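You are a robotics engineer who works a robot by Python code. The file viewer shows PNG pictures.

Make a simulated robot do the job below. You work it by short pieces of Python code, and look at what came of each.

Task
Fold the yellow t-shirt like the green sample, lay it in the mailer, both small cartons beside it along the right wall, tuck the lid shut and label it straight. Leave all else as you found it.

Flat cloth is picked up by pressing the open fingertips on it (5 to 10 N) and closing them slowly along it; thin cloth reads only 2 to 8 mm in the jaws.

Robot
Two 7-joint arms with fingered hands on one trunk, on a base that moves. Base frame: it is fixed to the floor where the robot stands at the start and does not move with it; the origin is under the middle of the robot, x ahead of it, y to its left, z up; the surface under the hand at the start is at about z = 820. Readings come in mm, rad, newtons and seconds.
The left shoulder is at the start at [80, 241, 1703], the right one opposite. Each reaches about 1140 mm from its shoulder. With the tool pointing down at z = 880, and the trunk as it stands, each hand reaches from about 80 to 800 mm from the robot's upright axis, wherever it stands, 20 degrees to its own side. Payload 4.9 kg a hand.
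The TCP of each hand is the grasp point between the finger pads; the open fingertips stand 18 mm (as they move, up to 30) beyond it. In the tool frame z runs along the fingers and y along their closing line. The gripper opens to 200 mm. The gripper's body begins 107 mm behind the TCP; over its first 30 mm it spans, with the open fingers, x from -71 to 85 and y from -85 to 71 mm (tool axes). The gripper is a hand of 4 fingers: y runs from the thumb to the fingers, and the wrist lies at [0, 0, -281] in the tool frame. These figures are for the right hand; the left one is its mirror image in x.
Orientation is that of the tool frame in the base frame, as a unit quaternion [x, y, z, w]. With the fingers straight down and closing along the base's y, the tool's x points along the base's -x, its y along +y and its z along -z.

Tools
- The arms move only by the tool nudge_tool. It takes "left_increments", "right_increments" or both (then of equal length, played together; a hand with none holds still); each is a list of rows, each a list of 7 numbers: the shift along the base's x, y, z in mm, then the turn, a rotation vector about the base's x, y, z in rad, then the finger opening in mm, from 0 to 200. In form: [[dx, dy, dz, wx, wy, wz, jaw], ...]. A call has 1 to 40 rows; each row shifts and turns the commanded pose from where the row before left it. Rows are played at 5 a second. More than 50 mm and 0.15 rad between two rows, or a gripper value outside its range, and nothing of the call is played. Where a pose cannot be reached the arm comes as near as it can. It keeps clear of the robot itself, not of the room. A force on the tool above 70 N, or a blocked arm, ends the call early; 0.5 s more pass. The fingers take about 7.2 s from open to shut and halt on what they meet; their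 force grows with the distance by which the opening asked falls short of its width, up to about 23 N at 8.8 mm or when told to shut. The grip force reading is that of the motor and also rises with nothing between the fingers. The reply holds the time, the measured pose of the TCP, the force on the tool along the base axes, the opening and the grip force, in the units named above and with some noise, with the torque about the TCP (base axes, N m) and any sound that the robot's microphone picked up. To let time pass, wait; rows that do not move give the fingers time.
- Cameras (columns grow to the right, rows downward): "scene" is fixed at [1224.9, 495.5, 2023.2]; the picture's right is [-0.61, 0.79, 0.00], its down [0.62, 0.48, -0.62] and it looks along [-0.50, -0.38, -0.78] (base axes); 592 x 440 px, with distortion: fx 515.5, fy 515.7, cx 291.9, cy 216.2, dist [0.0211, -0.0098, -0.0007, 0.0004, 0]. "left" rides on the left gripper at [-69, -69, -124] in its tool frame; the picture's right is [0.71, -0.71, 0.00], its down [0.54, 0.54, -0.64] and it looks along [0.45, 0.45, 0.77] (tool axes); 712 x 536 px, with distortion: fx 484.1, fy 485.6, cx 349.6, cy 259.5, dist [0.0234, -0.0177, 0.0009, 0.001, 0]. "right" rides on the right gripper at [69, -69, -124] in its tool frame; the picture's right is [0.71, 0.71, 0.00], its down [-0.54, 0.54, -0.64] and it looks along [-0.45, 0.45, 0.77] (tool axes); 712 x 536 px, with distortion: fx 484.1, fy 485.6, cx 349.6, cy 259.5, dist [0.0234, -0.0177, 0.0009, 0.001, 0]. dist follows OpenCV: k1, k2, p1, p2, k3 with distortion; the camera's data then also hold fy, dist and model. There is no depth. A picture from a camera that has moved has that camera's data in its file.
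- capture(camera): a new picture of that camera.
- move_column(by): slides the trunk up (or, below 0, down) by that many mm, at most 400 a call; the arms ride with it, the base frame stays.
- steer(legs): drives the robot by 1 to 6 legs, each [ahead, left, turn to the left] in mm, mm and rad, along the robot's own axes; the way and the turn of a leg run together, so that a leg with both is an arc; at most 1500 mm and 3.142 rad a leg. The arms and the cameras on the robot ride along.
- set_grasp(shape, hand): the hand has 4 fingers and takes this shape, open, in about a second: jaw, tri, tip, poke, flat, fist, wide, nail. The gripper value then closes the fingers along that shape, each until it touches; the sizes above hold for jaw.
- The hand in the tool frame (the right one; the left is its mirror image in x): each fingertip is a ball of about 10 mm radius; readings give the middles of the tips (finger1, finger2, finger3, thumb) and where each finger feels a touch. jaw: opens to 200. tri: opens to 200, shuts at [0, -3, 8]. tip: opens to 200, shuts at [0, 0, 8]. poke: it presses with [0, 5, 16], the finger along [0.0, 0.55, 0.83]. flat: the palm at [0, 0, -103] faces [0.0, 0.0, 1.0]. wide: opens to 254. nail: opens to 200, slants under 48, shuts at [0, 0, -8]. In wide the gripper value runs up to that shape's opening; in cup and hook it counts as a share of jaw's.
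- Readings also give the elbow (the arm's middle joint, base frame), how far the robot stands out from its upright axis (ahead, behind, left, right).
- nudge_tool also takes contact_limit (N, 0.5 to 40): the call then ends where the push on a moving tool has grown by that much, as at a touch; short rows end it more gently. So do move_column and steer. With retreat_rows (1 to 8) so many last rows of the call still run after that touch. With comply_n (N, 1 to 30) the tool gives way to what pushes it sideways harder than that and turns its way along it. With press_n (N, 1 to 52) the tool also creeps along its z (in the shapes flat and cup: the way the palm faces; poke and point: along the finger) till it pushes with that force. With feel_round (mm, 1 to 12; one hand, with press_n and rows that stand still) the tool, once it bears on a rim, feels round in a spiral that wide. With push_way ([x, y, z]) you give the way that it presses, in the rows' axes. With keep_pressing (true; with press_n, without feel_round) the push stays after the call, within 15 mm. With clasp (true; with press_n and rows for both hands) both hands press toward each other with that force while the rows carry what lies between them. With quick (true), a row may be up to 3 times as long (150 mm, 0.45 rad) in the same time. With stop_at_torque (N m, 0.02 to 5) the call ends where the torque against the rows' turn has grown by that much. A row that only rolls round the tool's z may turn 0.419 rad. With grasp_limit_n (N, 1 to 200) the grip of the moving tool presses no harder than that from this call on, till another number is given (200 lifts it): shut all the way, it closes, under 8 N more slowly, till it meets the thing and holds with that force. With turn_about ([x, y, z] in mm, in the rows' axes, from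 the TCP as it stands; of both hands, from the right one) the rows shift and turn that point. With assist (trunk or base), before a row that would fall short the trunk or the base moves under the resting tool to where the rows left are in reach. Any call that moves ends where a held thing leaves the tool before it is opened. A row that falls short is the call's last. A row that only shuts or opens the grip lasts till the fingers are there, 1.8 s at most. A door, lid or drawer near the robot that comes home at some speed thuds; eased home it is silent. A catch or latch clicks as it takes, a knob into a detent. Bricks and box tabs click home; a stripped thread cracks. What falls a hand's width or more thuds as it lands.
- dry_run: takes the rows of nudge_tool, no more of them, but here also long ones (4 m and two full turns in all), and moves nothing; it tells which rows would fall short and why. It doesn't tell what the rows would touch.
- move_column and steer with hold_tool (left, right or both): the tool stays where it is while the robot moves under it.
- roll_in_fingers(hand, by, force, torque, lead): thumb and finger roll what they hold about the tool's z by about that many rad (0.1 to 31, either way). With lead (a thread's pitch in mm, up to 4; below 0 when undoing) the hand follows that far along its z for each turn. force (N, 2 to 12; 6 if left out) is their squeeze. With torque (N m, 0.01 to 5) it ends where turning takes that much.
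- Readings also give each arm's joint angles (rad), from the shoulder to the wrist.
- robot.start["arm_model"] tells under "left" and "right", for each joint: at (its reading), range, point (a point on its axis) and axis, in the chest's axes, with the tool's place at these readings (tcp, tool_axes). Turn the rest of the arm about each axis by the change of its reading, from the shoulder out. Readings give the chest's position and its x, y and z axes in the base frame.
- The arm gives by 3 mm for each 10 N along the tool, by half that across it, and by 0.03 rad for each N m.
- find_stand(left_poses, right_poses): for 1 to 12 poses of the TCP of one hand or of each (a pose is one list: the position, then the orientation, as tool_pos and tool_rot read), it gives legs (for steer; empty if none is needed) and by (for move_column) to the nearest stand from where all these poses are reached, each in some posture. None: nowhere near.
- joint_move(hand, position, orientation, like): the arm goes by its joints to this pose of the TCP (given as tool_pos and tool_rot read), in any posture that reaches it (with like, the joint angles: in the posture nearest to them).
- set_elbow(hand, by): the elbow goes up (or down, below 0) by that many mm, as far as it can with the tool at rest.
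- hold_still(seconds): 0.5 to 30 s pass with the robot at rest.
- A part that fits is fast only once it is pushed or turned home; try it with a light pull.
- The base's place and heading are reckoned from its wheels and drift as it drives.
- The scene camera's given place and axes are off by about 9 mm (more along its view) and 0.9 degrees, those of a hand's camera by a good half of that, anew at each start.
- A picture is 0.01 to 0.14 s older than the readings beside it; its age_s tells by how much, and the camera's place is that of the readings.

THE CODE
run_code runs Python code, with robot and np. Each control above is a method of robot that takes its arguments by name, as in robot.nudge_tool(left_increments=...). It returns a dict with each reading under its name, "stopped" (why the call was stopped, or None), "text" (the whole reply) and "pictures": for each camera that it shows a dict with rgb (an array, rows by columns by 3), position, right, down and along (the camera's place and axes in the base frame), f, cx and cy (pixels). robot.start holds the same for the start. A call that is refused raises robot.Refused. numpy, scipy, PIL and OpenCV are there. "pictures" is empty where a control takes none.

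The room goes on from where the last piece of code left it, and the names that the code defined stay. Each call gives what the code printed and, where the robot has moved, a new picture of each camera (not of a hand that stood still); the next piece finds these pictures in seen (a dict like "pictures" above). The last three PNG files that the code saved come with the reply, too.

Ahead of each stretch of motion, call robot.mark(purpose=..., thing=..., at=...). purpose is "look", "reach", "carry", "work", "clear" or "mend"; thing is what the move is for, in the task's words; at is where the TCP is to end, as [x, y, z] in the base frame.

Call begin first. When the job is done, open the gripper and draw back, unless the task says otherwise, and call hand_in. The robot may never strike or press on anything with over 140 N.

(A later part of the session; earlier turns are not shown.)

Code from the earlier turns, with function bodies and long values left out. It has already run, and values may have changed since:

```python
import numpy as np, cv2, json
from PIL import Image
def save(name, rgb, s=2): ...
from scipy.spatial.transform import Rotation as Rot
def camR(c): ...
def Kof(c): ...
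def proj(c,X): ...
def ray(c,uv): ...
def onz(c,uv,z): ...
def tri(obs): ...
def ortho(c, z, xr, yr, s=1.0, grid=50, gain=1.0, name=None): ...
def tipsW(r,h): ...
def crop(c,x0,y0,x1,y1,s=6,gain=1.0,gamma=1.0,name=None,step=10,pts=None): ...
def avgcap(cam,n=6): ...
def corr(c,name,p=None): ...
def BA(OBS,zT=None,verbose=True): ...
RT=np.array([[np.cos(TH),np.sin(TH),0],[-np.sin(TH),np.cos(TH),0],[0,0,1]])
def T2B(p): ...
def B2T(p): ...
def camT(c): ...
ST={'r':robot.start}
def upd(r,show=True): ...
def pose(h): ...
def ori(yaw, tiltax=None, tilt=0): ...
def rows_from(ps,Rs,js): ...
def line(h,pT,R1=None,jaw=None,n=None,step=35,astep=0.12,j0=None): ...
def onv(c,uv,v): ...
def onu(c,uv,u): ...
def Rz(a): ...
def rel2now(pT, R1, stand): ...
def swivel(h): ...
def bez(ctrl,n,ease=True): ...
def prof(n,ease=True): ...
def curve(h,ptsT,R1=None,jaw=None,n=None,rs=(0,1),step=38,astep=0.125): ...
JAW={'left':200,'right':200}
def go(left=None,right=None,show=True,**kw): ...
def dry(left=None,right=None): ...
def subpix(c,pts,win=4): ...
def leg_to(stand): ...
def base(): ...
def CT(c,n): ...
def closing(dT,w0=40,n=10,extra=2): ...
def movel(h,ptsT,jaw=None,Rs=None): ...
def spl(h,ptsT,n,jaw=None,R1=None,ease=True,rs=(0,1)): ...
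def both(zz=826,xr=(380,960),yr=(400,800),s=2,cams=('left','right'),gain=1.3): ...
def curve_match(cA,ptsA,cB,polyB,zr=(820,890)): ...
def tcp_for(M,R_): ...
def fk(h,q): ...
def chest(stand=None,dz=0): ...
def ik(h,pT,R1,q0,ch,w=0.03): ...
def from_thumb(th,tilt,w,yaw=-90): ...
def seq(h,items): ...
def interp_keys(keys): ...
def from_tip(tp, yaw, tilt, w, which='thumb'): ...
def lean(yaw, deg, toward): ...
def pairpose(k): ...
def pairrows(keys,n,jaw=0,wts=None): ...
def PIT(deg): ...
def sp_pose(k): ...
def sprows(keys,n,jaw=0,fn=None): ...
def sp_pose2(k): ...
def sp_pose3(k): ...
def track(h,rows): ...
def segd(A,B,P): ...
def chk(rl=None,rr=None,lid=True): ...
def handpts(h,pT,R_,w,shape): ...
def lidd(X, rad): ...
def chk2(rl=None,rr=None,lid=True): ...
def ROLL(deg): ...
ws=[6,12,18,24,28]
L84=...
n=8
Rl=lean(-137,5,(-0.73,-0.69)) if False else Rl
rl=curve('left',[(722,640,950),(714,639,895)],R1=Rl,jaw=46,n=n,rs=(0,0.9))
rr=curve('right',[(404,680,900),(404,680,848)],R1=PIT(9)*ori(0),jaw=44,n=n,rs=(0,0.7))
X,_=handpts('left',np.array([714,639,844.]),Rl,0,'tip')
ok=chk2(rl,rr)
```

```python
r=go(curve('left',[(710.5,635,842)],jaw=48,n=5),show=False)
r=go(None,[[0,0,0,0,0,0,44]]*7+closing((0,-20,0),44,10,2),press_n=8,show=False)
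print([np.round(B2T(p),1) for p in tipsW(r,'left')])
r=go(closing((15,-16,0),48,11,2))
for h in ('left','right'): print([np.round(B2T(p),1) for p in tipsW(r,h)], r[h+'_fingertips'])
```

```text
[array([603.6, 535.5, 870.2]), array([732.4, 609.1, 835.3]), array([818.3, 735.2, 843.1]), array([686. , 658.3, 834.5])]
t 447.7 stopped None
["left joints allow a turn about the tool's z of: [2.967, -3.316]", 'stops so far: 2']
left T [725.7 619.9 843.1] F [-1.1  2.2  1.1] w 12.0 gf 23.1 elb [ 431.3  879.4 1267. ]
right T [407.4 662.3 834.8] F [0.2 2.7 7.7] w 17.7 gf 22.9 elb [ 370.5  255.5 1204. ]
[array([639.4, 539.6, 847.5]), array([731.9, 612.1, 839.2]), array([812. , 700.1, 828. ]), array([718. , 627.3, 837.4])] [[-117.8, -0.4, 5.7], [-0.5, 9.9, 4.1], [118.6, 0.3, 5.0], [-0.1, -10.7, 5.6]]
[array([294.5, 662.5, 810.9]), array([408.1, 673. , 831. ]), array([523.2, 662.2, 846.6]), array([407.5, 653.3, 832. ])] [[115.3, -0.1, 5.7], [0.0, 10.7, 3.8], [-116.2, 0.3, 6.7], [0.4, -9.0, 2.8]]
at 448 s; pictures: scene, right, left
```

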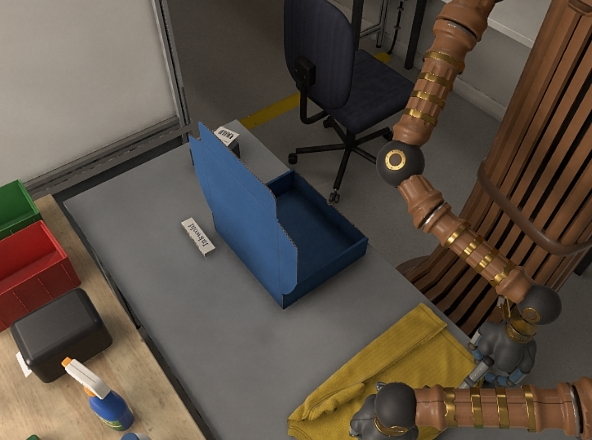

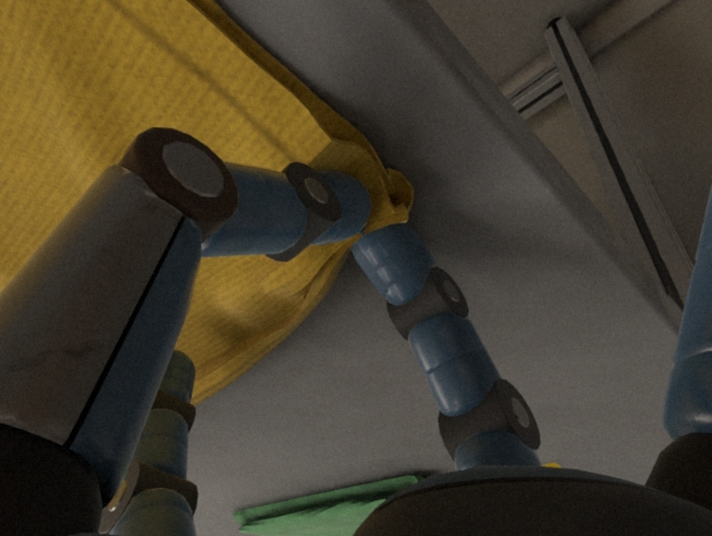

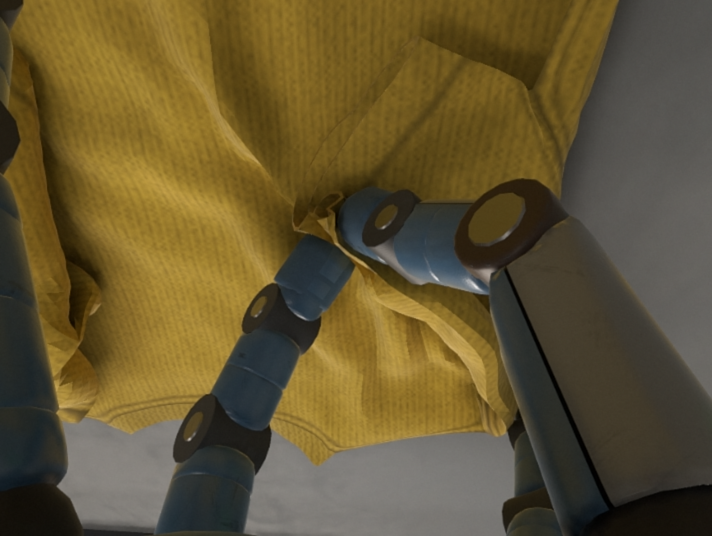

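```python
robot.mark(purpose='work',thing='yellow t-shirt, left side fold',at=T2B((404,577,850)).tolist())
rl=spl('left',[(726,619,860),(728,612,882)],7); rr=spl('right',[(408,661,855),(408,652,878)],7)
r=go(rl,rr)
```

```text
t 449.4 stopped None
["left joints allow a turn about the tool's z of: [2.967, -3.316]", "right joints allow a turn about the tool's z of: [3.316, -3.491]", 'stops so far: 2']
left T [727.7 611.3 881.8] F [-1.9  1.3 -0.7] w 12.0 gf 23.1 elb [ 438.7  887.4 1285. ]
right T [407.2 650.  873.8] F [ 1.4  0.3 -1.5] w 14.3 gf 10.3 elb [ 381.8  238.7 1211. ]
at 450 s; pictures: scene, right, left
```

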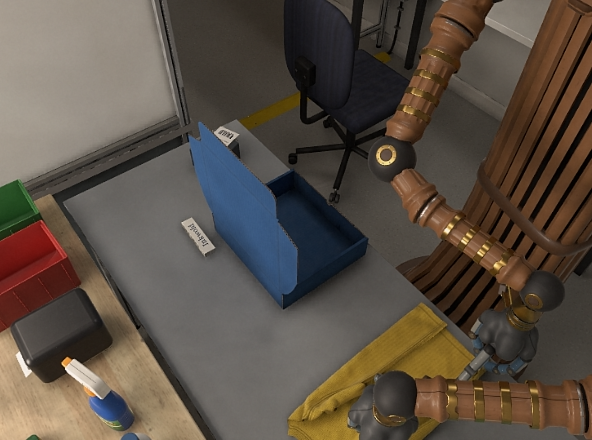

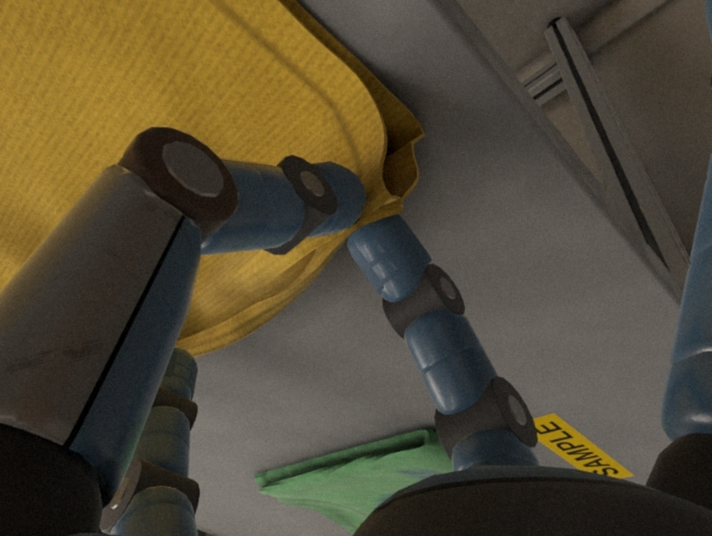

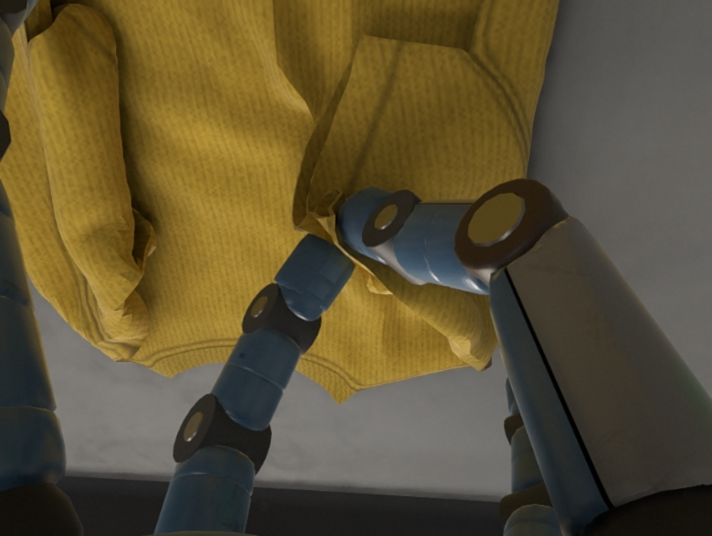

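```python
rl=spl('left',[(731,575,900),(735,540,890),(737,522,870)],12,R1=lean(-120,4,(0.5,0.86)))
rr=spl('right',[(407,622,897),(407,592,890),(407,580,870)],12,R1=ROLL(-22)*PIT(6)*ori(0))
ok=chk2(rl,rr)
if ok:
    r=go(rl,rr)
    S86=avgcap('scene',6); L86=avgcap('left',5); R86=avgcap('right',5)
    ims=[ortho(CT(c,n_),828,(360,900),(400,760),1.3,grid=20,gain=1.3) for c,n_ in ((S86,'scene'),(L86,'left'),(R86,'right'))]
    Image.fromarray(np.concatenate(ims,1)).save('o1.png')
```

```text
left n 12 elbow v 829 887 end [ 471.  829. 1259.] lid 251 err 0.0 step 10 0.028
right n 12 elbow v 64 233 end [ 342.   64. 1168.] lid 309 err 0.0 step 9 0.037
hand-hand 138 at 0 hand-lid {'left': 129, 'right': 308} lowest {'left': 844, 'right': 841}
t 455.2 stopped None
["left joints allow a turn about the tool's z of: [3.491, -3.142]", "right joints allow a turn about the tool's z of: [3.665, -4.189]", 'stops so far: 2']
left T [737.2 522.8 869.6] F [-2.1  1.4 -0.6] w 12.0 gf 23.5 elb [ 466.7  828.4 1260. ]
right T [406.3 580.3 869.8] F [-0.   0.6 -1.9] w 14.3 gf 9.9 elb [ 337.8   63.  1165. ]
at 455 s; pictures: scene, right, left, o1.png
```

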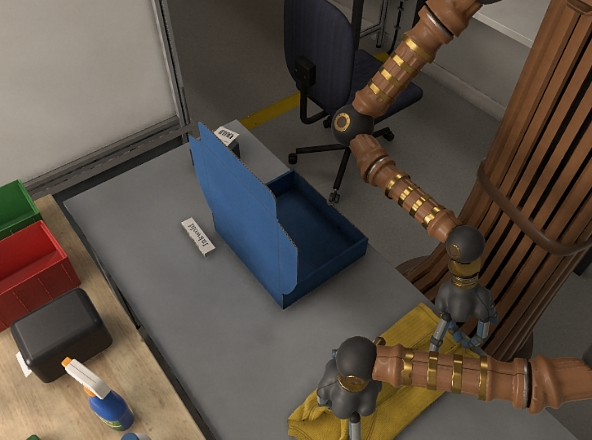

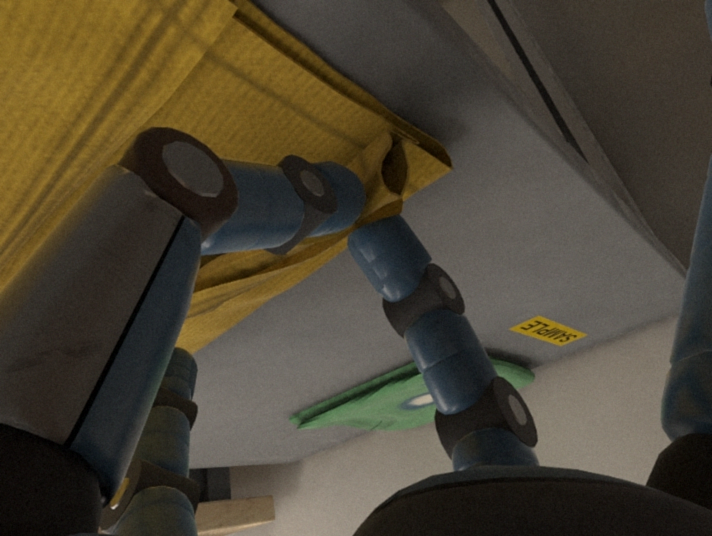

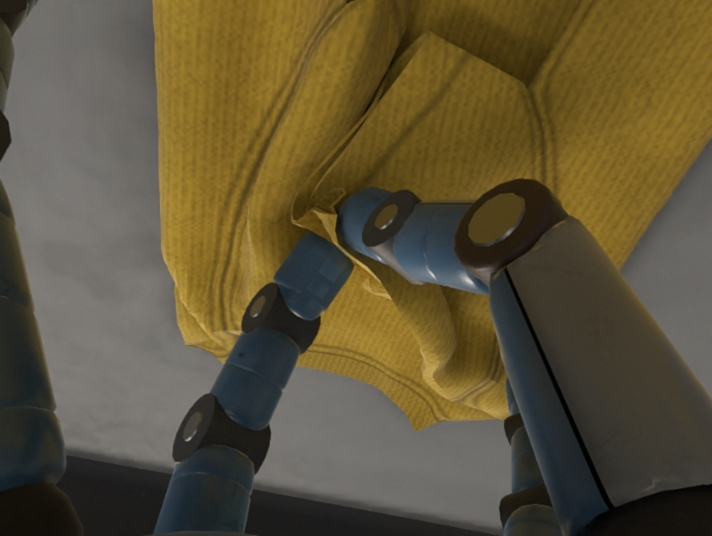

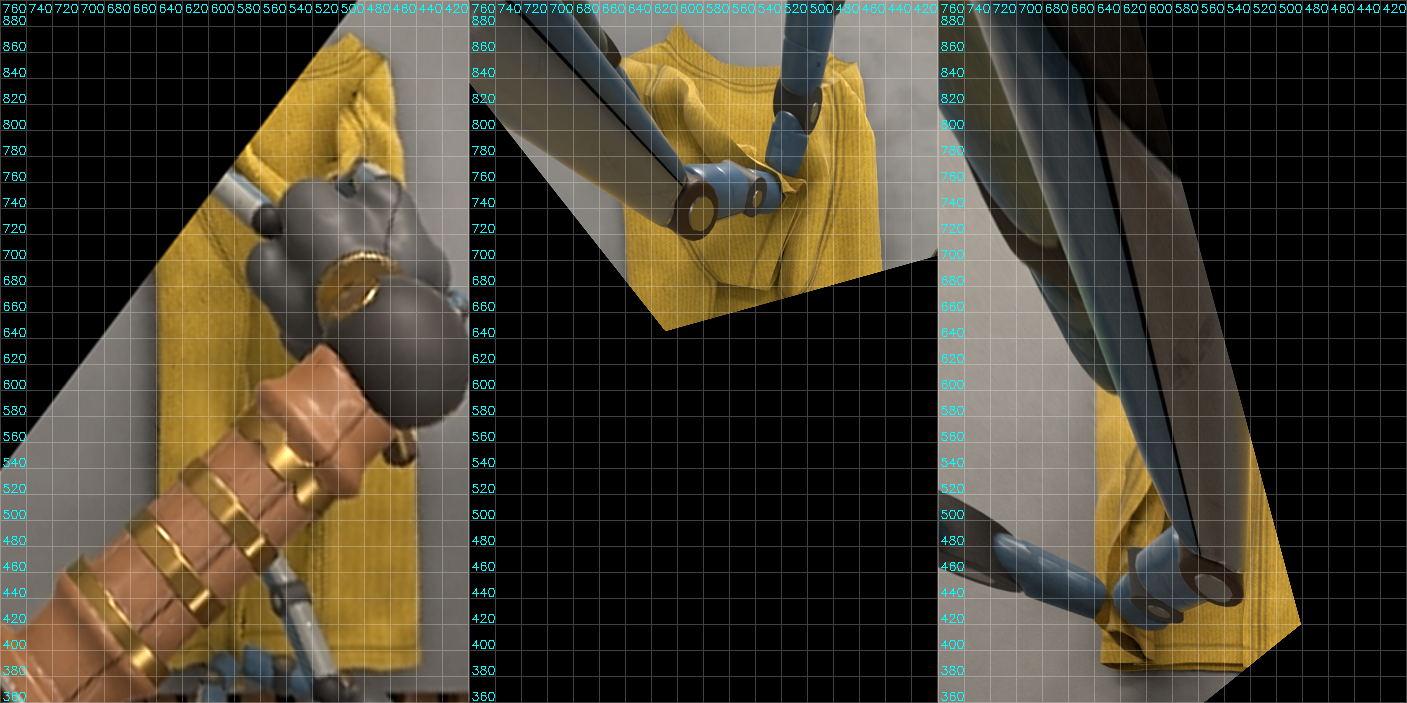

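```python
rl=spl('left',[(737,520,860),(737,519,852)],4); rr=spl('right',[(405,574,859),(404,570,848)],4)
ws=[6,12,18,24,28]
rl+=[[*T2B((0,0,1.3)).tolist(),0,0,0,w] for w in ws]; rr+=[[*T2B((0,-1.5,1.3)).tolist(),0,0,0,w] for w in ws]
r=go(rl,rr,show=False)
n=14
robot.mark(purpose='clear',thing='yellow t-shirt',at=T2B((400,400,990)).tolist())
rl=curve('left',[(737,519,910),(720,590,1020),(680,640,1020)],R1=ori(-180),jaw=40,n=n,rs=(0.15,1))
rr=curve('right',[(402,540,900),(398,450,990),(398,390,990)],R1=ori(0),jaw=50,n=n,rs=(0.15,1))
ok=chk2(rl,rr)
if ok:
    r=go(rl,rr)
    S87=avgcap('scene',6); L87=avgcap('left',5); R87=avgcap('right',5)
    ims=[ortho(CT(c,n_),828,(360,900),(400,700),1.5,grid=20,gain=1.3) for c,n_ in ((S87,'scene'),(L87,'left'),(R87,'right'))]
    Image.fromarray(np.concatenate(ims,1)).save('o1.png')
    for dz in (0,90,170):
        ch=chest(None,dz); ql=np.array(r['left_joint angles']); qr=np.array(r['right_joint angles']); print(dz)
        for c,pit in [((520,540,980),0),((402,537,840),0),((400,520,950),-10),((420,500,1060),-20),((560,490,1030),-10),((690,490,860),0)]:
            ql,el,El,_=ik('left',np.array(c)+[0,78,0],PIT(pit)*lean(-180,5,(0,1)),ql,ch); qr,er,Er,_=ik('right',np.array(c)-[0,78,0],PIT(pit)*lean(0,5,(0,-1)),qr,ch)
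            print(' ',c,el,np.round(El),np.round(ql[[2,3,5]],2),er,np.round(Er))
```

```text
left n 14 elbow v 825 957 end [ 427.  957. 1386.] lid 249 err 0.0 step 18 0.099
right n 14 elbow v -24 43 end [ 387.  -24. 1253.] lid 297 err 0.0 step 18 0.038
hand-hand 36 at 7 hand-lid {'left': 100, 'right': 166} lowest {'left': 846, 'right': 829}
t 460.9 stopped None
["left joints allow a turn about the tool's z of: [2.443, -4.014]", "right joints allow a turn about the tool's z of: [3.142, -3.491]", 'stops so far: 2']
left T [ 680.3  639.9 1020.2] F [-1.   0.3 -1.1] w 39.3 gf 0.1 elb [ 422.6  956.5 1387. ]
right T [398.2 389.9 990.5] F [-1.7  0.2 -1. ] w 49.7 gf 0.0 elb [ 386.8  -27.  1254. ]
0
  (520, 540, 980) 0.0 [ 331. 1001. 1345.] [-2.08  2.28 -1.34] 0.0 [ 423.   34. 1271.]
  (402, 537, 840) 0.0 [ 256.  994. 1278.] [-2.5   2.23 -1.18] 0.0 [ 363.   29. 1198.]
  (400, 520, 950) 0.0 [ 307. 1000. 1321.] [-2.26  2.37 -1.37] 0.0 [ 387.    7. 1234.]
  (420, 500, 1060) 0.0 [ 370.  988. 1364.] [-1.96  2.37 -1.53] 0.0 [ 414.   -2. 1277.]
  (560, 490, 1030) 0.0 [ 419.  956. 1366.] [-1.88  2.12 -1.45] 0.0 [ 436.   10. 1307.]
  (690, 490, 860) 0.0 [ 447.  891. 1295.] [-1.99  1.65 -1.16] 0.0 [ 435.   88. 1271.]
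90
  (520, 540, 980) 0.0 [ 326.  984. 1394.] [-2.21  2.12 -1.23] 0.0 [ 404.   45. 1328.]
  (402, 537, 840) 9.5 [ 174.  938. 1278.] [-2.51  1.99 -1.21] 0.0 [ 339.   49. 1260.]
  (400, 520, 950) 0.0 [ 204.  950. 1295.] [-2.33  2.19 -1.51] 0.0 [ 366.   17. 1296.]
  (420, 500, 1060) 0.0 [ 276.  940. 1304.] [-2.02  2.24 -1.78] 0.0 [3.940e+02 1.000e+00 1.336e+03]
  (560, 490, 1030) 0.0 [ 345.  913. 1311.] [-1.85  2.   -1.65] 0.0 [ 421.   22. 1364.]
  (690, 490, 860) 0.0 [ 389.  841. 1280.] [-1.83  1.45 -1.23] 0.1 [ 420.  137. 1332.]
170
  (520, 540, 980) 0.0 [ 324.  962. 1437.] [-2.29  1.95 -1.12] 0.0 [ 388.   64. 1383.]
  (402, 537, 840) 17.9 [ 175.  900. 1324.] [-2.51  1.75 -1.11] 0.0 [ 319.   79. 1316.]
  (400, 520, 950) 0.0 [ 188.  922. 1344.] [-2.4   2.   -1.41] 0.0 [ 349.   35. 1352.]
  (420, 500, 1060) 0.0 [ 244.  915. 1347.] [-2.13  2.1  -1.73] 0.0 [ 378.   12. 1392.]
  (560, 490, 1030) 0.0 [ 317.  885. 1349.] [-1.91  1.86 -1.59] 0.0 [ 409.   41. 1417.]
  (690, 490, 860) 0.1 [ 384.  798. 1330.] [-1.78  1.21 -1.11] 0.8 [ 392.  246. 1393.]
at 461 s; pictures: scene, right, left, o1.png
```

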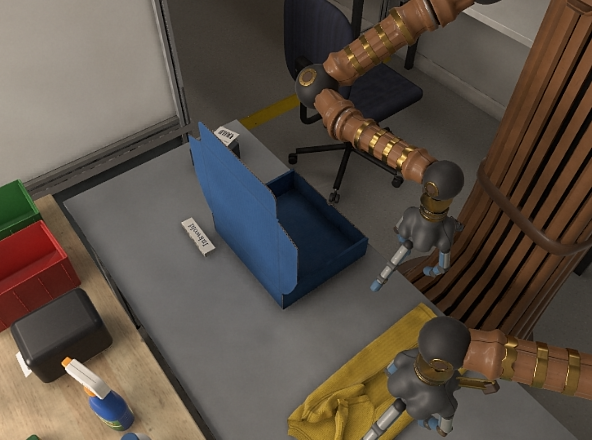

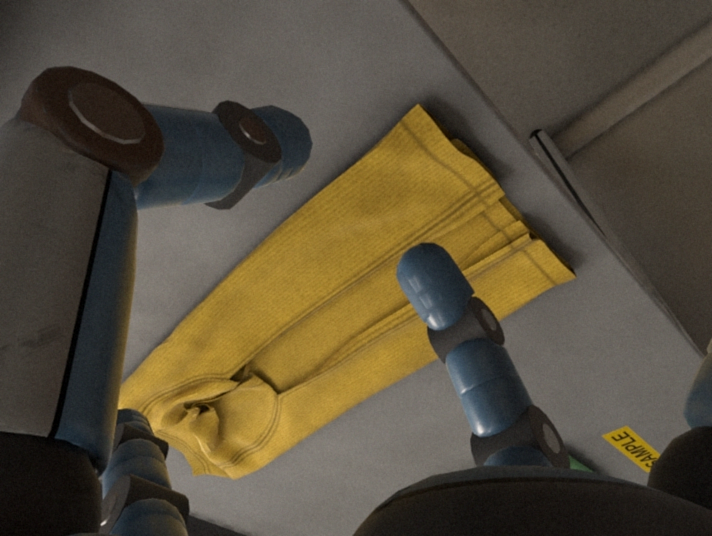

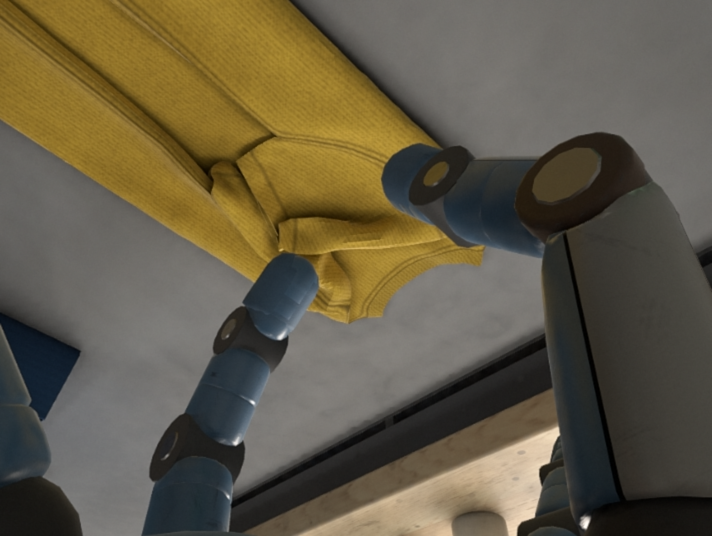

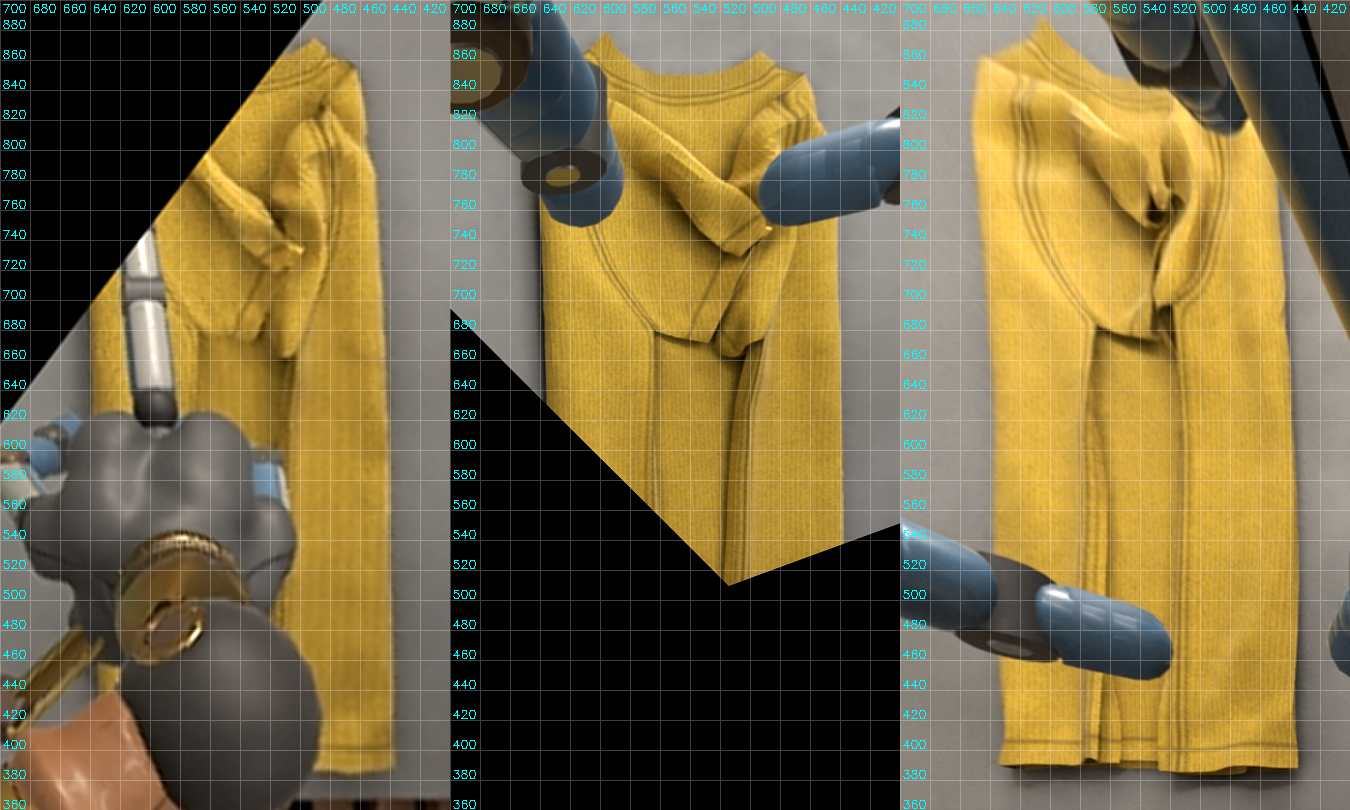

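```python
for stand in [(15,320,np.radians(-8)),(15,290,np.radians(-3))]:
  for dz in (0,60):
        ch=chest(stand,dz); ql=np.array(r['left_joint angles']); qr=np.array(r['right_joint angles']); print(stand,dz)
        for c,pit in [((520,540,980),0),((402,537,840),0),((400,530,950),-10),((420,520,1060),-20),((560,520,1030),-15),((690,520,860),-5),((690,520,840),0)]:
            ql,el,El,_=ik('left',np.array(c)+[0,78,0],PIT(pit)*lean(-180,3,(0,1)),ql,ch); qr,er,Er,Wr=ik('right',np.array(c)-[0,78,0],PIT(pit)*lean(0,5,(0,-1)),qr,ch)
            print(' ',c,el,np.round(El),np.round(ql[[2,3,5]],2),er,np.round(Er).tolist(),round(qr[3],2),round(segd(Er,Wr,np.array([690,288,1160.]))))
```

```text
(15, 320, np.float64(-0.13962634015954636)) 0
  (520, 540, 980) 0.0 [ 276.  950. 1369.] [-2.06  2.2  -1.31] 0.0 [450.0, 29.0, 1276.0] 1.69 219
  (402, 537, 840) 0.0 [ 197.  942. 1300.] [-2.44  2.17 -1.15] 0.0 [392.0, 27.0, 1199.0] 1.71 292
  (400, 530, 950) 0.0 [ 242.  957. 1358.] [-2.23  2.3  -1.34] 0.0 [418.0, 14.0, 1233.0] 1.82 260
  (420, 520, 1060) 0.0 [ 297.  954. 1412.] [-1.97  2.3  -1.51] 0.0 [446.0, 12.0, 1273.0] 1.81 245
  (560, 520, 1030) 0.0 [ 367.  915. 1400.] [-1.9   1.97 -1.47] 0.0 [466.0, 37.0, 1305.0] 1.46 176
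  (690, 520, 860) 0.0 [ 416.  840. 1316.] [-1.97  1.49 -1.2 ] 0.1 [450.0, 131.0, 1282.0] 0.82 72
  (690, 520, 840) 0.0 [ 401.  846. 1305.] [-2.01  1.52 -1.11] 0.0 [445.0, 118.0, 1270.0] 0.89 82
(15, 320, np.float64(-0.13962634015954636)) 60
  (520, 540, 980) 0.0 [ 278.  939. 1400.] [-2.15  2.1  -1.24] 0.0 [436.0, 35.0, 1313.0] 1.6 227
  (402, 537, 840) 0.0 [ 202.  925. 1332.] [-2.5   2.03 -1.07] 0.0 [374.0, 38.0, 1239.0] 1.57 298
  (400, 530, 950) 0.0 [ 244.  945. 1388.] [-2.31  2.19 -1.28] 0.0 [402.0, 18.0, 1272.0] 1.72 267
  (420, 520, 1060) 0.0 [ 297.  945. 1440.] [-2.08  2.22 -1.46] 0.0 [431.0, 12.0, 1311.0] 1.74 254
  (560, 520, 1030) 0.0 [ 367.  905. 1428.] [-1.97  1.9  -1.42] 0.0 [455.0, 45.0, 1343.0] 1.38 184
  (690, 520, 860) 0.0 [ 417.  816. 1345.] [-2.    1.35 -1.13] 0.2 [429.0, 182.0, 1327.0] 0.54 89
  (690, 520, 840) 0.0 [ 402.  822. 1333.] [-2.04  1.38 -1.04] 0.0 [426.0, 163.0, 1314.0] 0.64 94
(15, 290, np.float64(-0.05235987755982989)) 0
  (520, 540, 980) 0.0 [ 253.  930. 1369.] [-2.03  2.14 -1.31] 0.0 [472.0, 26.0, 1274.0] 1.69 213
  (402, 537, 840) 0.0 [ 172.  923. 1302.] [-2.39  2.13 -1.15] 0.0 [414.0, 27.0, 1197.0] 1.69 284
  (400, 530, 950) 0.0 [ 216.  939. 1360.] [-2.19  2.25 -1.35] 0.0 [440.0, 13.0, 1229.0] 1.81 253
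  (420, 520, 1060) 0.0 [ 273.  936. 1415.] [-1.95  2.24 -1.53] 0.0 [467.0, 9.0, 1268.0] 1.81 239
  (560, 520, 1030) 0.0 [ 346.  895. 1402.] [-1.88  1.91 -1.48] 0.0 [486.0, 29.0, 1300.0] 1.48 172
  (690, 520, 860) 0.0 [ 400.  816. 1317.] [-1.95  1.41 -1.2 ] 0.1 [468.0, 114.0, 1278.0] 0.86 65
  (690, 520, 840) 0.0 [ 384.  823. 1305.] [-1.98  1.45 -1.11] 0.0 [463.0, 103.0, 1266.0] 0.92 76
(15, 290, np.float64(-0.05235987755982989)) 60
  (520, 540, 980) 0.0 [ 254.  919. 1400.] [-2.11  2.05 -1.24] 0.0 [458.0, 31.0, 1311.0] 1.6 222
  (402, 537, 840) 0.0 [ 178.  906. 1334.] [-2.45  1.99 -1.06] 0.0 [395.0, 37.0, 1238.0] 1.56 291
  (400, 530, 950) 0.0 [ 219.  926. 1391.] [-2.27  2.14 -1.28] 0.0 [424.0, 16.0, 1269.0] 1.71 261
  (420, 520, 1060) 0.0 [ 273.  927. 1443.] [-2.05  2.16 -1.48] 0.0 [452.0, 8.0, 1306.0] 1.74 249
  (560, 520, 1030) 0.0 [ 347.  884. 1429.] [-1.95  1.83 -1.43] 0.0 [475.0, 36.0, 1338.0] 1.4 181
  (690, 520, 860) 0.0 [ 402.  791. 1345.] [-1.97  1.27 -1.13] 0.2 [448.0, 158.0, 1322.0] 0.61 81
  (690, 520, 840) 0.0 [ 386.  798. 1334.] [-2.01  1.31 -1.04] 0.0 [444.0, 144.0, 1310.0] 0.69 87
at 461 s; pictures: none, as the robot has not moved
```

```python
robot.mark(purpose='reach',thing='yellow t-shirt, hem corners',at=T2B((402,453,840)).tolist())
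r=upd(robot.steer(legs=[leg_to((15,320,np.radians(-8)))]),True); print(base())
Rr=lean(112,6,(0.37,-0.93)); Rl=lean(-248,6,(-0.37,0.93))
n=18
rr=curve('right',[(400,420,970),(402,452,930),(402,452,885)],R1=Rr,jaw=36,n=n,rs=(0,0.92))
rl=curve('left',[(560,640,1010),(440,660,980)],R1=Rl,jaw=36,n=n,rs=(0,0.92))
ok=chk2(rl,rr)
if ok:
    r=go(rl,rr)
    L88=avgcap('left',5); R88=avgcap('right',5)
    ims=[ortho(CT(c,n_),824,(340,560),(380,700),2,grid=20,gain=1.3) for c,n_ in ((L88,'left'),(R88,'right'))]
    Image.fromarray(np.concatenate(ims,1)).save('o1.png')
```

```text
t 462.5 stopped None
['stops so far: 2']
left T [ 651.6  602.5 1020.9] F [-0.9  0.9  0.3] w 39.3 gf 0.0 elb [ 373.2  902.1 1388. ]
right T [387.6 333.9 990.4] F [-0.2  1.1 -0.1] w 49.7 gf 0.2 elb [ 406.1  -79.8 1255. ]
(array([ 19.5, 313.6]), -8.45)
left n 18 elbow v 904 982 end [ 215.  982. 1457.] lid 322 err 0.0 step 14 0.083
right n 18 elbow v -77 46 end [ 473.   46. 1322.] lid 227 err 0.0 step 10 0.124
hand-hand 45 at 17 hand-lid {'left': 244, 'right': 159} lowest {'left': 960, 'right': 865}
t 467.3 stopped None
["left joints allow a turn about the tool's z of: [1.571, -4.887]", "right joints allow a turn about the tool's z of: [5.585, -1.571]", 'stops so far: 2']
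left T [440.1 661.4 979.1] F [-1.8  0.6  1.8] w 36.4 gf 0.1 elb [ 209.  983. 1455.]
right T [401.8 452.5 884. ] F [-1.  -0.4 -0.5] w 36.4 gf 0.1 elb [ 472.3   43.7 1322. ]
at 467 s; pictures: scene, right, left, o1.png
```

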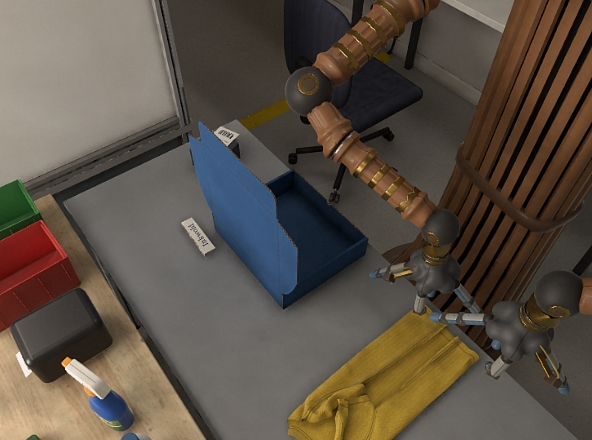

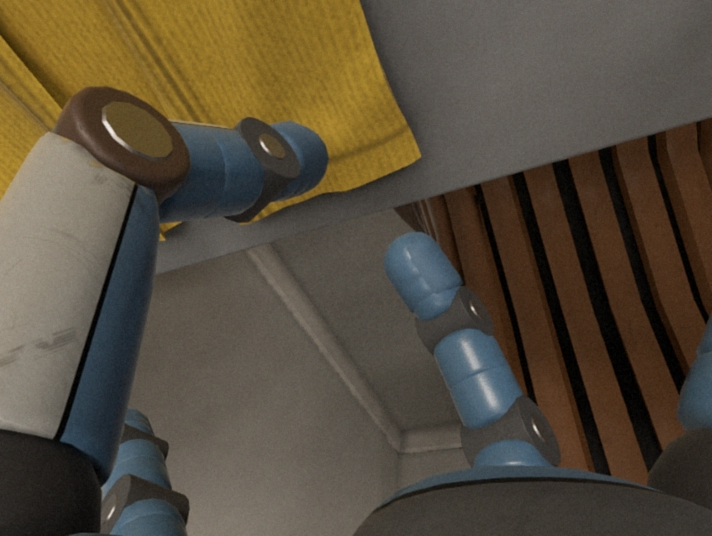

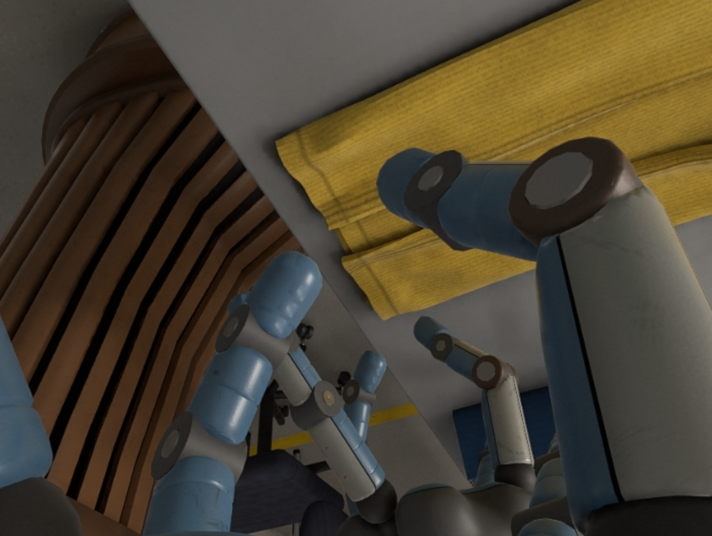

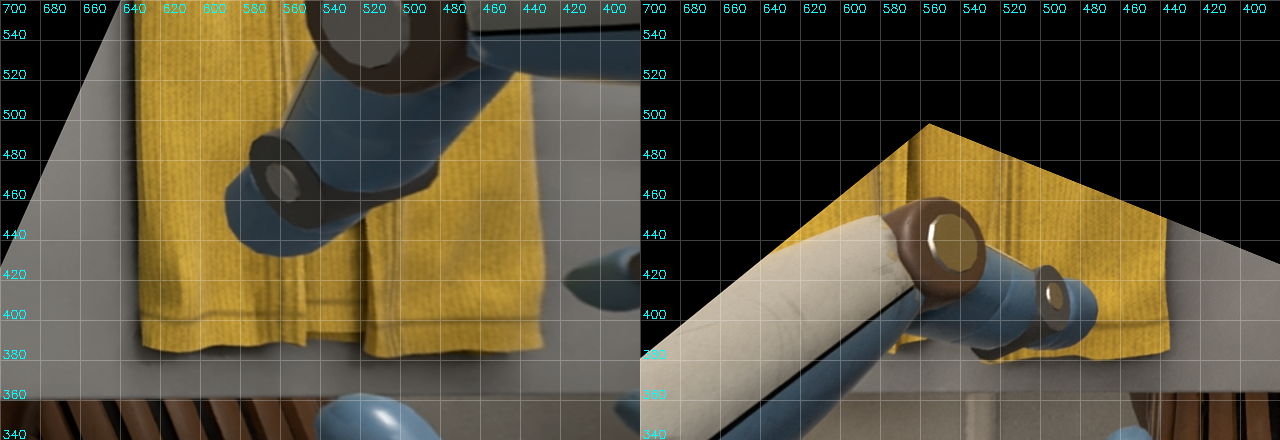

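```python
rr=curve('right',[(399,453,847)],jaw=38,n=4)
r=go(None,rr,show=False)
r=go(None,[[0,0,0,0,0,0,38]]*7,press_n=8,show=False)
print([np.round(B2T(p),1) for p in tipsW(r,'right')])
r=go(None,closing((16,6.5,0),38,9,2),press_n=7)
print([np.round(B2T(p),1) for p in tipsW(r,'right')])
```

```text
[array([455. , 318.4, 837.8]), array([373. , 445.4, 832. ]), array([346.5, 586.8, 865.9]), array([424.6, 465.9, 833.3])]
t 473.0 stopped None
["right joints allow a turn about the tool's z of: [5.585, -1.396]", 'stops so far: 2']
left T [439.9 661.3 979.1] F [-1.9  1.1  1.9] w 36.4 gf 0.0 elb [ 209.  983. 1455.]
right T [414.3 460.7 837. ] F [-1.3 -2.2  6.7] w 17.4 gf 23.6 elb [ 461.5   62.7 1298. ]
[array([463.7, 337.5, 827.9]), array([405.5, 457.3, 833.7]), array([366.8, 576.3, 846.4]), array([423.5, 464.1, 833.1])]
at 473 s; pictures: scene, right
```

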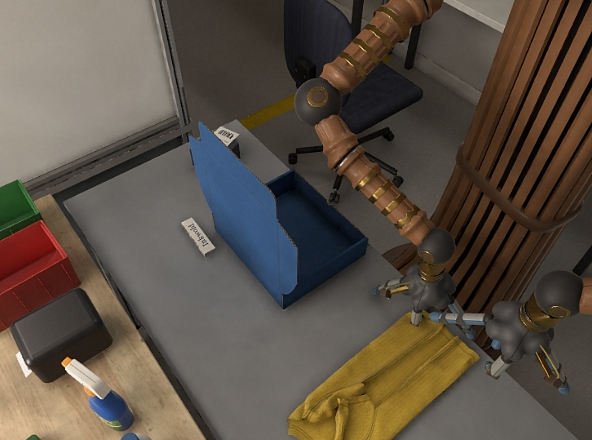

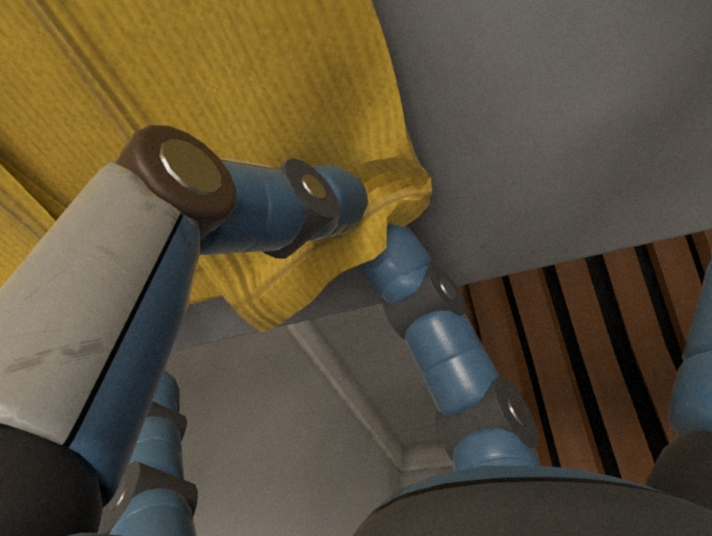

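```python
def hh(A,B): return (np.linalg.norm(A[0][:,None]-B[0][None],axis=2)-A[1][:,None]-B[1][None]).min()
def RB(d,l): return lean(90+d,l,(np.sin(np.radians(d)),-np.cos(np.radians(d))))
def LB(d,l): return lean(-270+d,l,(-np.sin(np.radians(d)),np.cos(np.radians(d))))
res=[]
for dr in (22,10,0,-10,-20,35):
  for lift in (0,25,45):
    for dl in (0,10,22,35,45,-15,-30):
        A=handpts('right',np.array([414,461,838+lift]),RB(dr,6),0,'tip')
        e=np.array([np.cos(np.radians(dl)),np.sin(np.radians(dl)),0]); back=np.array([424,618,840.]) if dl>=0 else np.array([424,606,840.])
        o=min(hh(A,handpts('left',back-29*e+[0,0,z],LB(dl,6),38,'tip')) for z in (0,30,60,100)); c_=hh(A,handpts('left',back-10*e,LB(dl,6),0,'tip'))
        res.append((round(min(o,c_)),dr,lift,dl,round(o),round(c_)))
for x in sorted(res,reverse=True)[:14]: print(x)
```

```text
(13, -10, 0, 45, 13, 15)
(8, 0, 0, -30, 8, 8)
(7, 0, 25, -30, 7, 10)
(7, -20, 0, -30, 11, 7)
(6, 0, 45, -30, 6, 6)
(6, 0, 25, 45, 7, 6)
(5, -10, 25, 45, 5, 16)
(3, 10, 0, -30, 20, 3)
(3, -20, 0, 45, 3, 11)
(1, -10, 45, -30, 1, 8)
(1, -10, 25, -30, 1, 2)
(0, 0, 25, 35, 0, 11)
(0, -10, 0, 35, 0, 12)
(0, -10, 0, -30, 2, 0)
at 473 s; pictures: none, as the robot has not moved
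```

```python
res=[]
for lr,lift in ((15,22),(15,45),(25,42),(25,65),(35,60)):
  for dr in (35,22,10,0,-10,-20):
    A=handpts('right',np.array([414,461,838+lift]),RB(dr,lr),0,'tip')
    for dl in (0,10,22,35,45,-15,-30):
        e=np.array([np.cos(np.radians(dl)),np.sin(np.radians(dl)),0]); back=np.array([424,618,840.]) if dl>0 else np.array([424,610,840.])
        o=min(hh(A,handpts('left',back-29*e+[0,0,z],LB(dl,5),38,'tip')) for z in (0,30,60,100)); c_=hh(A,handpts('left',back-10*e,LB(dl,5),0,'tip'))
        res.append((round(min(o,c_)),lr,lift,dr,dl,round(o),round(c_)))
for x in sorted(res,reverse=True)[:16]: print(x)
```

```text
(12, 15, 22, 0, -30, 13, 12)
(9, 25, 42, -20, -30, 12, 9)
(8, 15, 45, -10, -30, 8, 8)
(8, 15, 22, 0, 45, 8, 11)
(8, 15, 22, -10, -30, 8, 11)
(6, 15, 45, 0, -30, 13, 6)
(4, 15, 45, -20, -30, 4, 4)
(3, 15, 22, 0, 35, 3, 18)
(3, 15, 22, -10, 45, 3, 16)
(2, 25, 42, -10, -30, 12, 2)
(2, 15, 22, -20, -30, 4, 2)
(1, 25, 42, -10, -15, 1, 1)
(0, 25, 42, 0, -30, 7, 0)
(-1, 35, 60, -20, -30, 14, -1)
(-2, 15, 45, 0, 35, -2, 4)
(-2, 15, 22, 10, 35, -2, 5)
at 473 s; pictures: none, as the robot has not moved
```

```python
S89=CT(avgcap('scene',6),'scene'); L89=CT(avgcap('left',6),'left'); R89=CT(avgcap('right',6),'right')
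save('s.png',S89['rgb'],2); save('l.png',L89['rgb'],1.5); save('r.png',R89['rgb'],1.5)
print(JAW, base())
```

```text
{'left': 36.0, 'right': 0} (array([ 19.5, 314. ]), -8.33)
at 473 s; pictures: s.png, l.png, r.png
```

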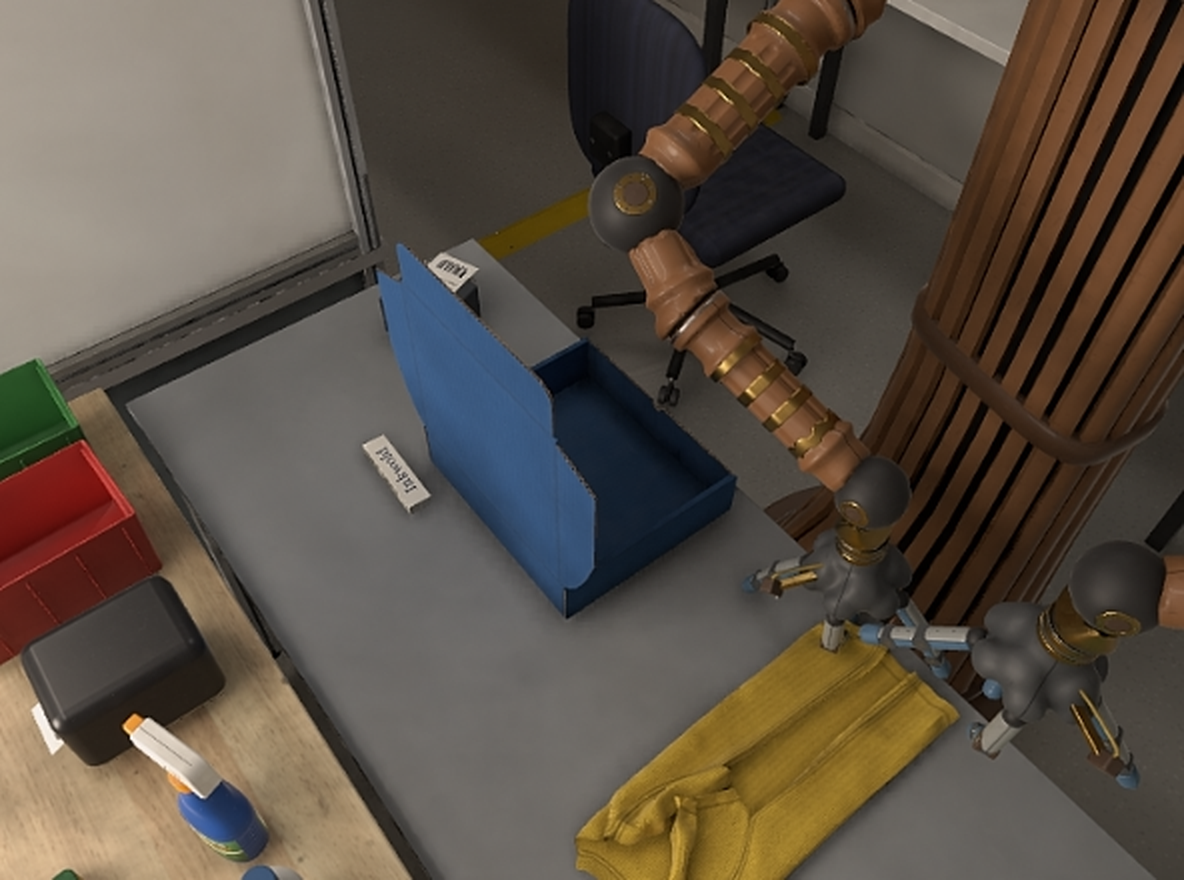

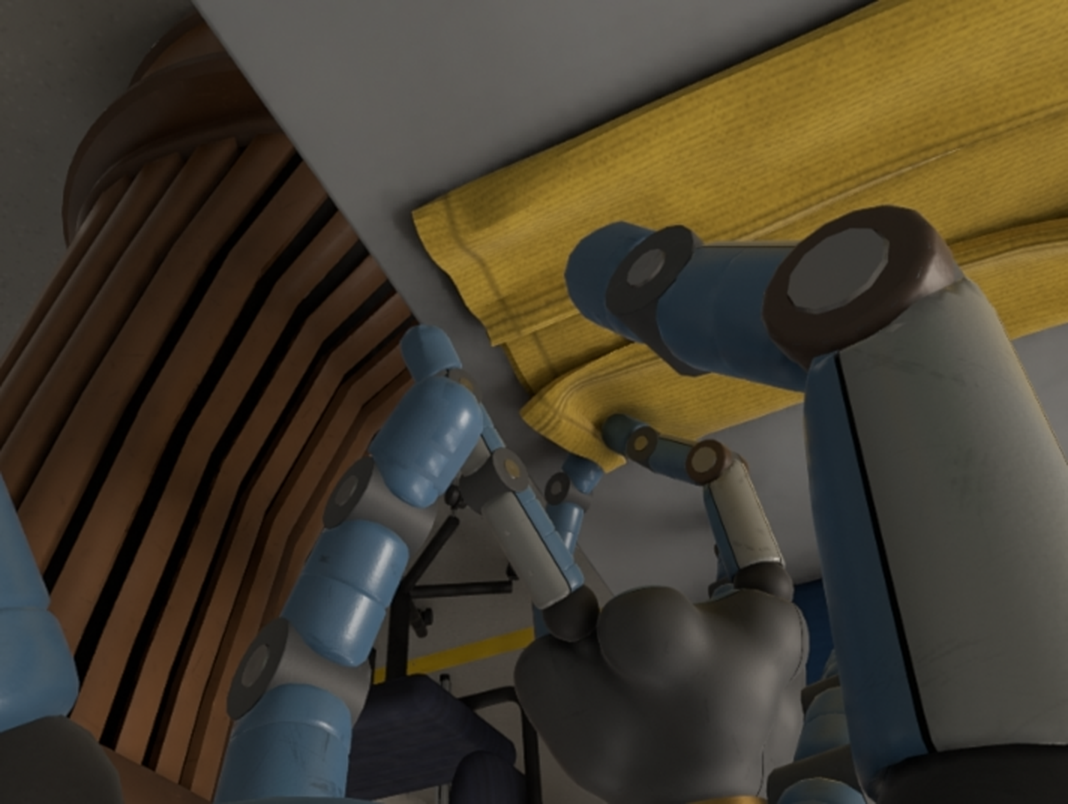

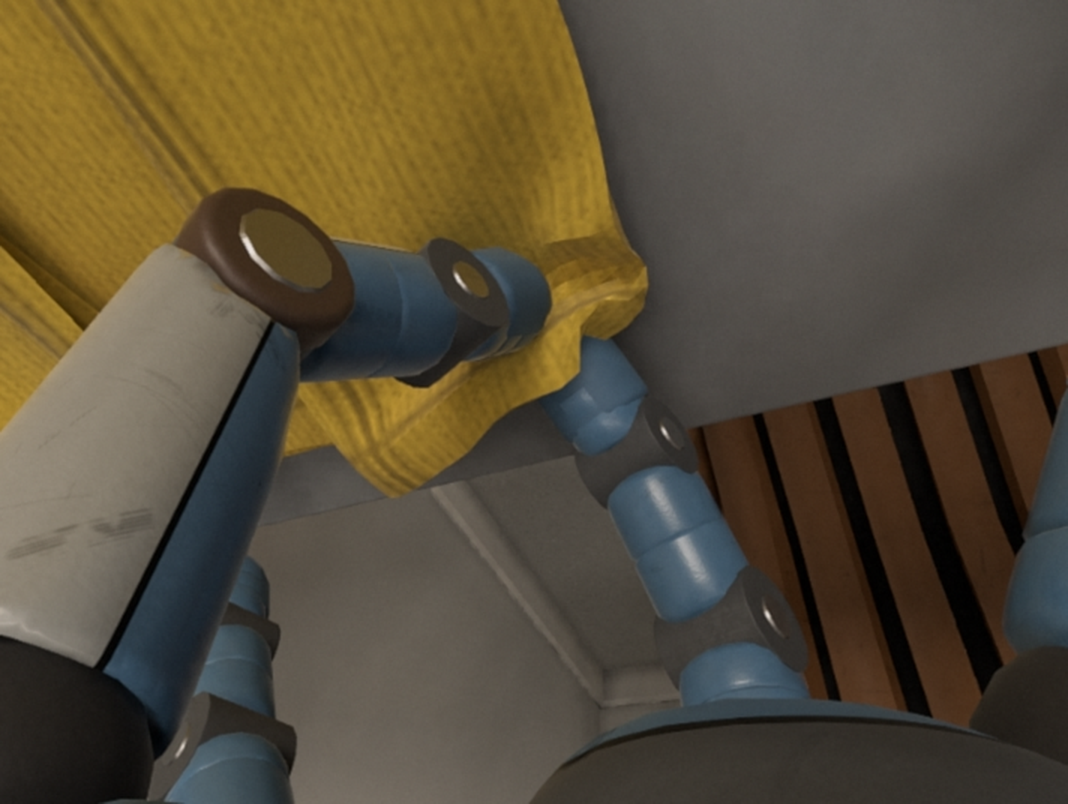

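```python
for h in ('left','right'):
    print(h,B2T(pose(h)[0]),ST['r'][h+'_shape'],ST['r'][h+'_gripper_width'],B2T(tipsW(ST['r'],h)[0]),B2T(tipsW(ST['r'],h)[1]),B2T(tipsW(ST['r'],h)[2]),B2T(tipsW(ST['r'],h)[3]))
im=ortho(L89,823,(350,650),(400,700),s=2.5,grid=20,gain=1.5,name='o.png')
RLa=LB(-30,5); w=38
off=(RLa.apply([0,-(w/2+10),8]))@RT
pL=np.array([424,610,833.])-off; print(pL, pL+(RLa.apply([0,(w/2+10),8]))@RT)
rl=curve('left',[(pL[0]+10,pL[1]+35,930),(pL[0],pL[1],900),(pL[0],pL[1],pL[2]+12)],R1=RLa,jaw=w,n=12,rs=(0,0.75))
rr=curve('right',[(412,461,858)],R1=RB(0,15),jaw=0,n=7)+[[0,0,0,0,0,0,0]]*5
print(chk2(rl,rr))
```

```text
left [439.9 661.3 979.1] tip 36.4 [385.8 798.1 975.9] [414.6 649.7 971.5] [ 493.1  528.6 1006.5] [465.9 670.4 971. ]
right [414.3 460.7 837. ] tip 17.4 [463.7 337.5 827.9] [405.5 457.3 833.7] [366.8 576.3 846.4] [423.5 464.1 833.1]
[399.23388626 625.1038327  840.96955758] [373.77052658 639.         833.        ]
left n 12 elbow v 953 986 end [ 278.  953. 1378.] lid 451 err 0.0 step 13 0.115
right n 12 elbow v -3 60 end [ 435.   -3. 1265.] lid 234 err 0.0 step 4 0.076
hand-hand -11 at 4 hand-lid {'left': 303, 'right': 196} lowest {'left': 833, 'right': 809}
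False
at 473 s; pictures: scene, o.png
```

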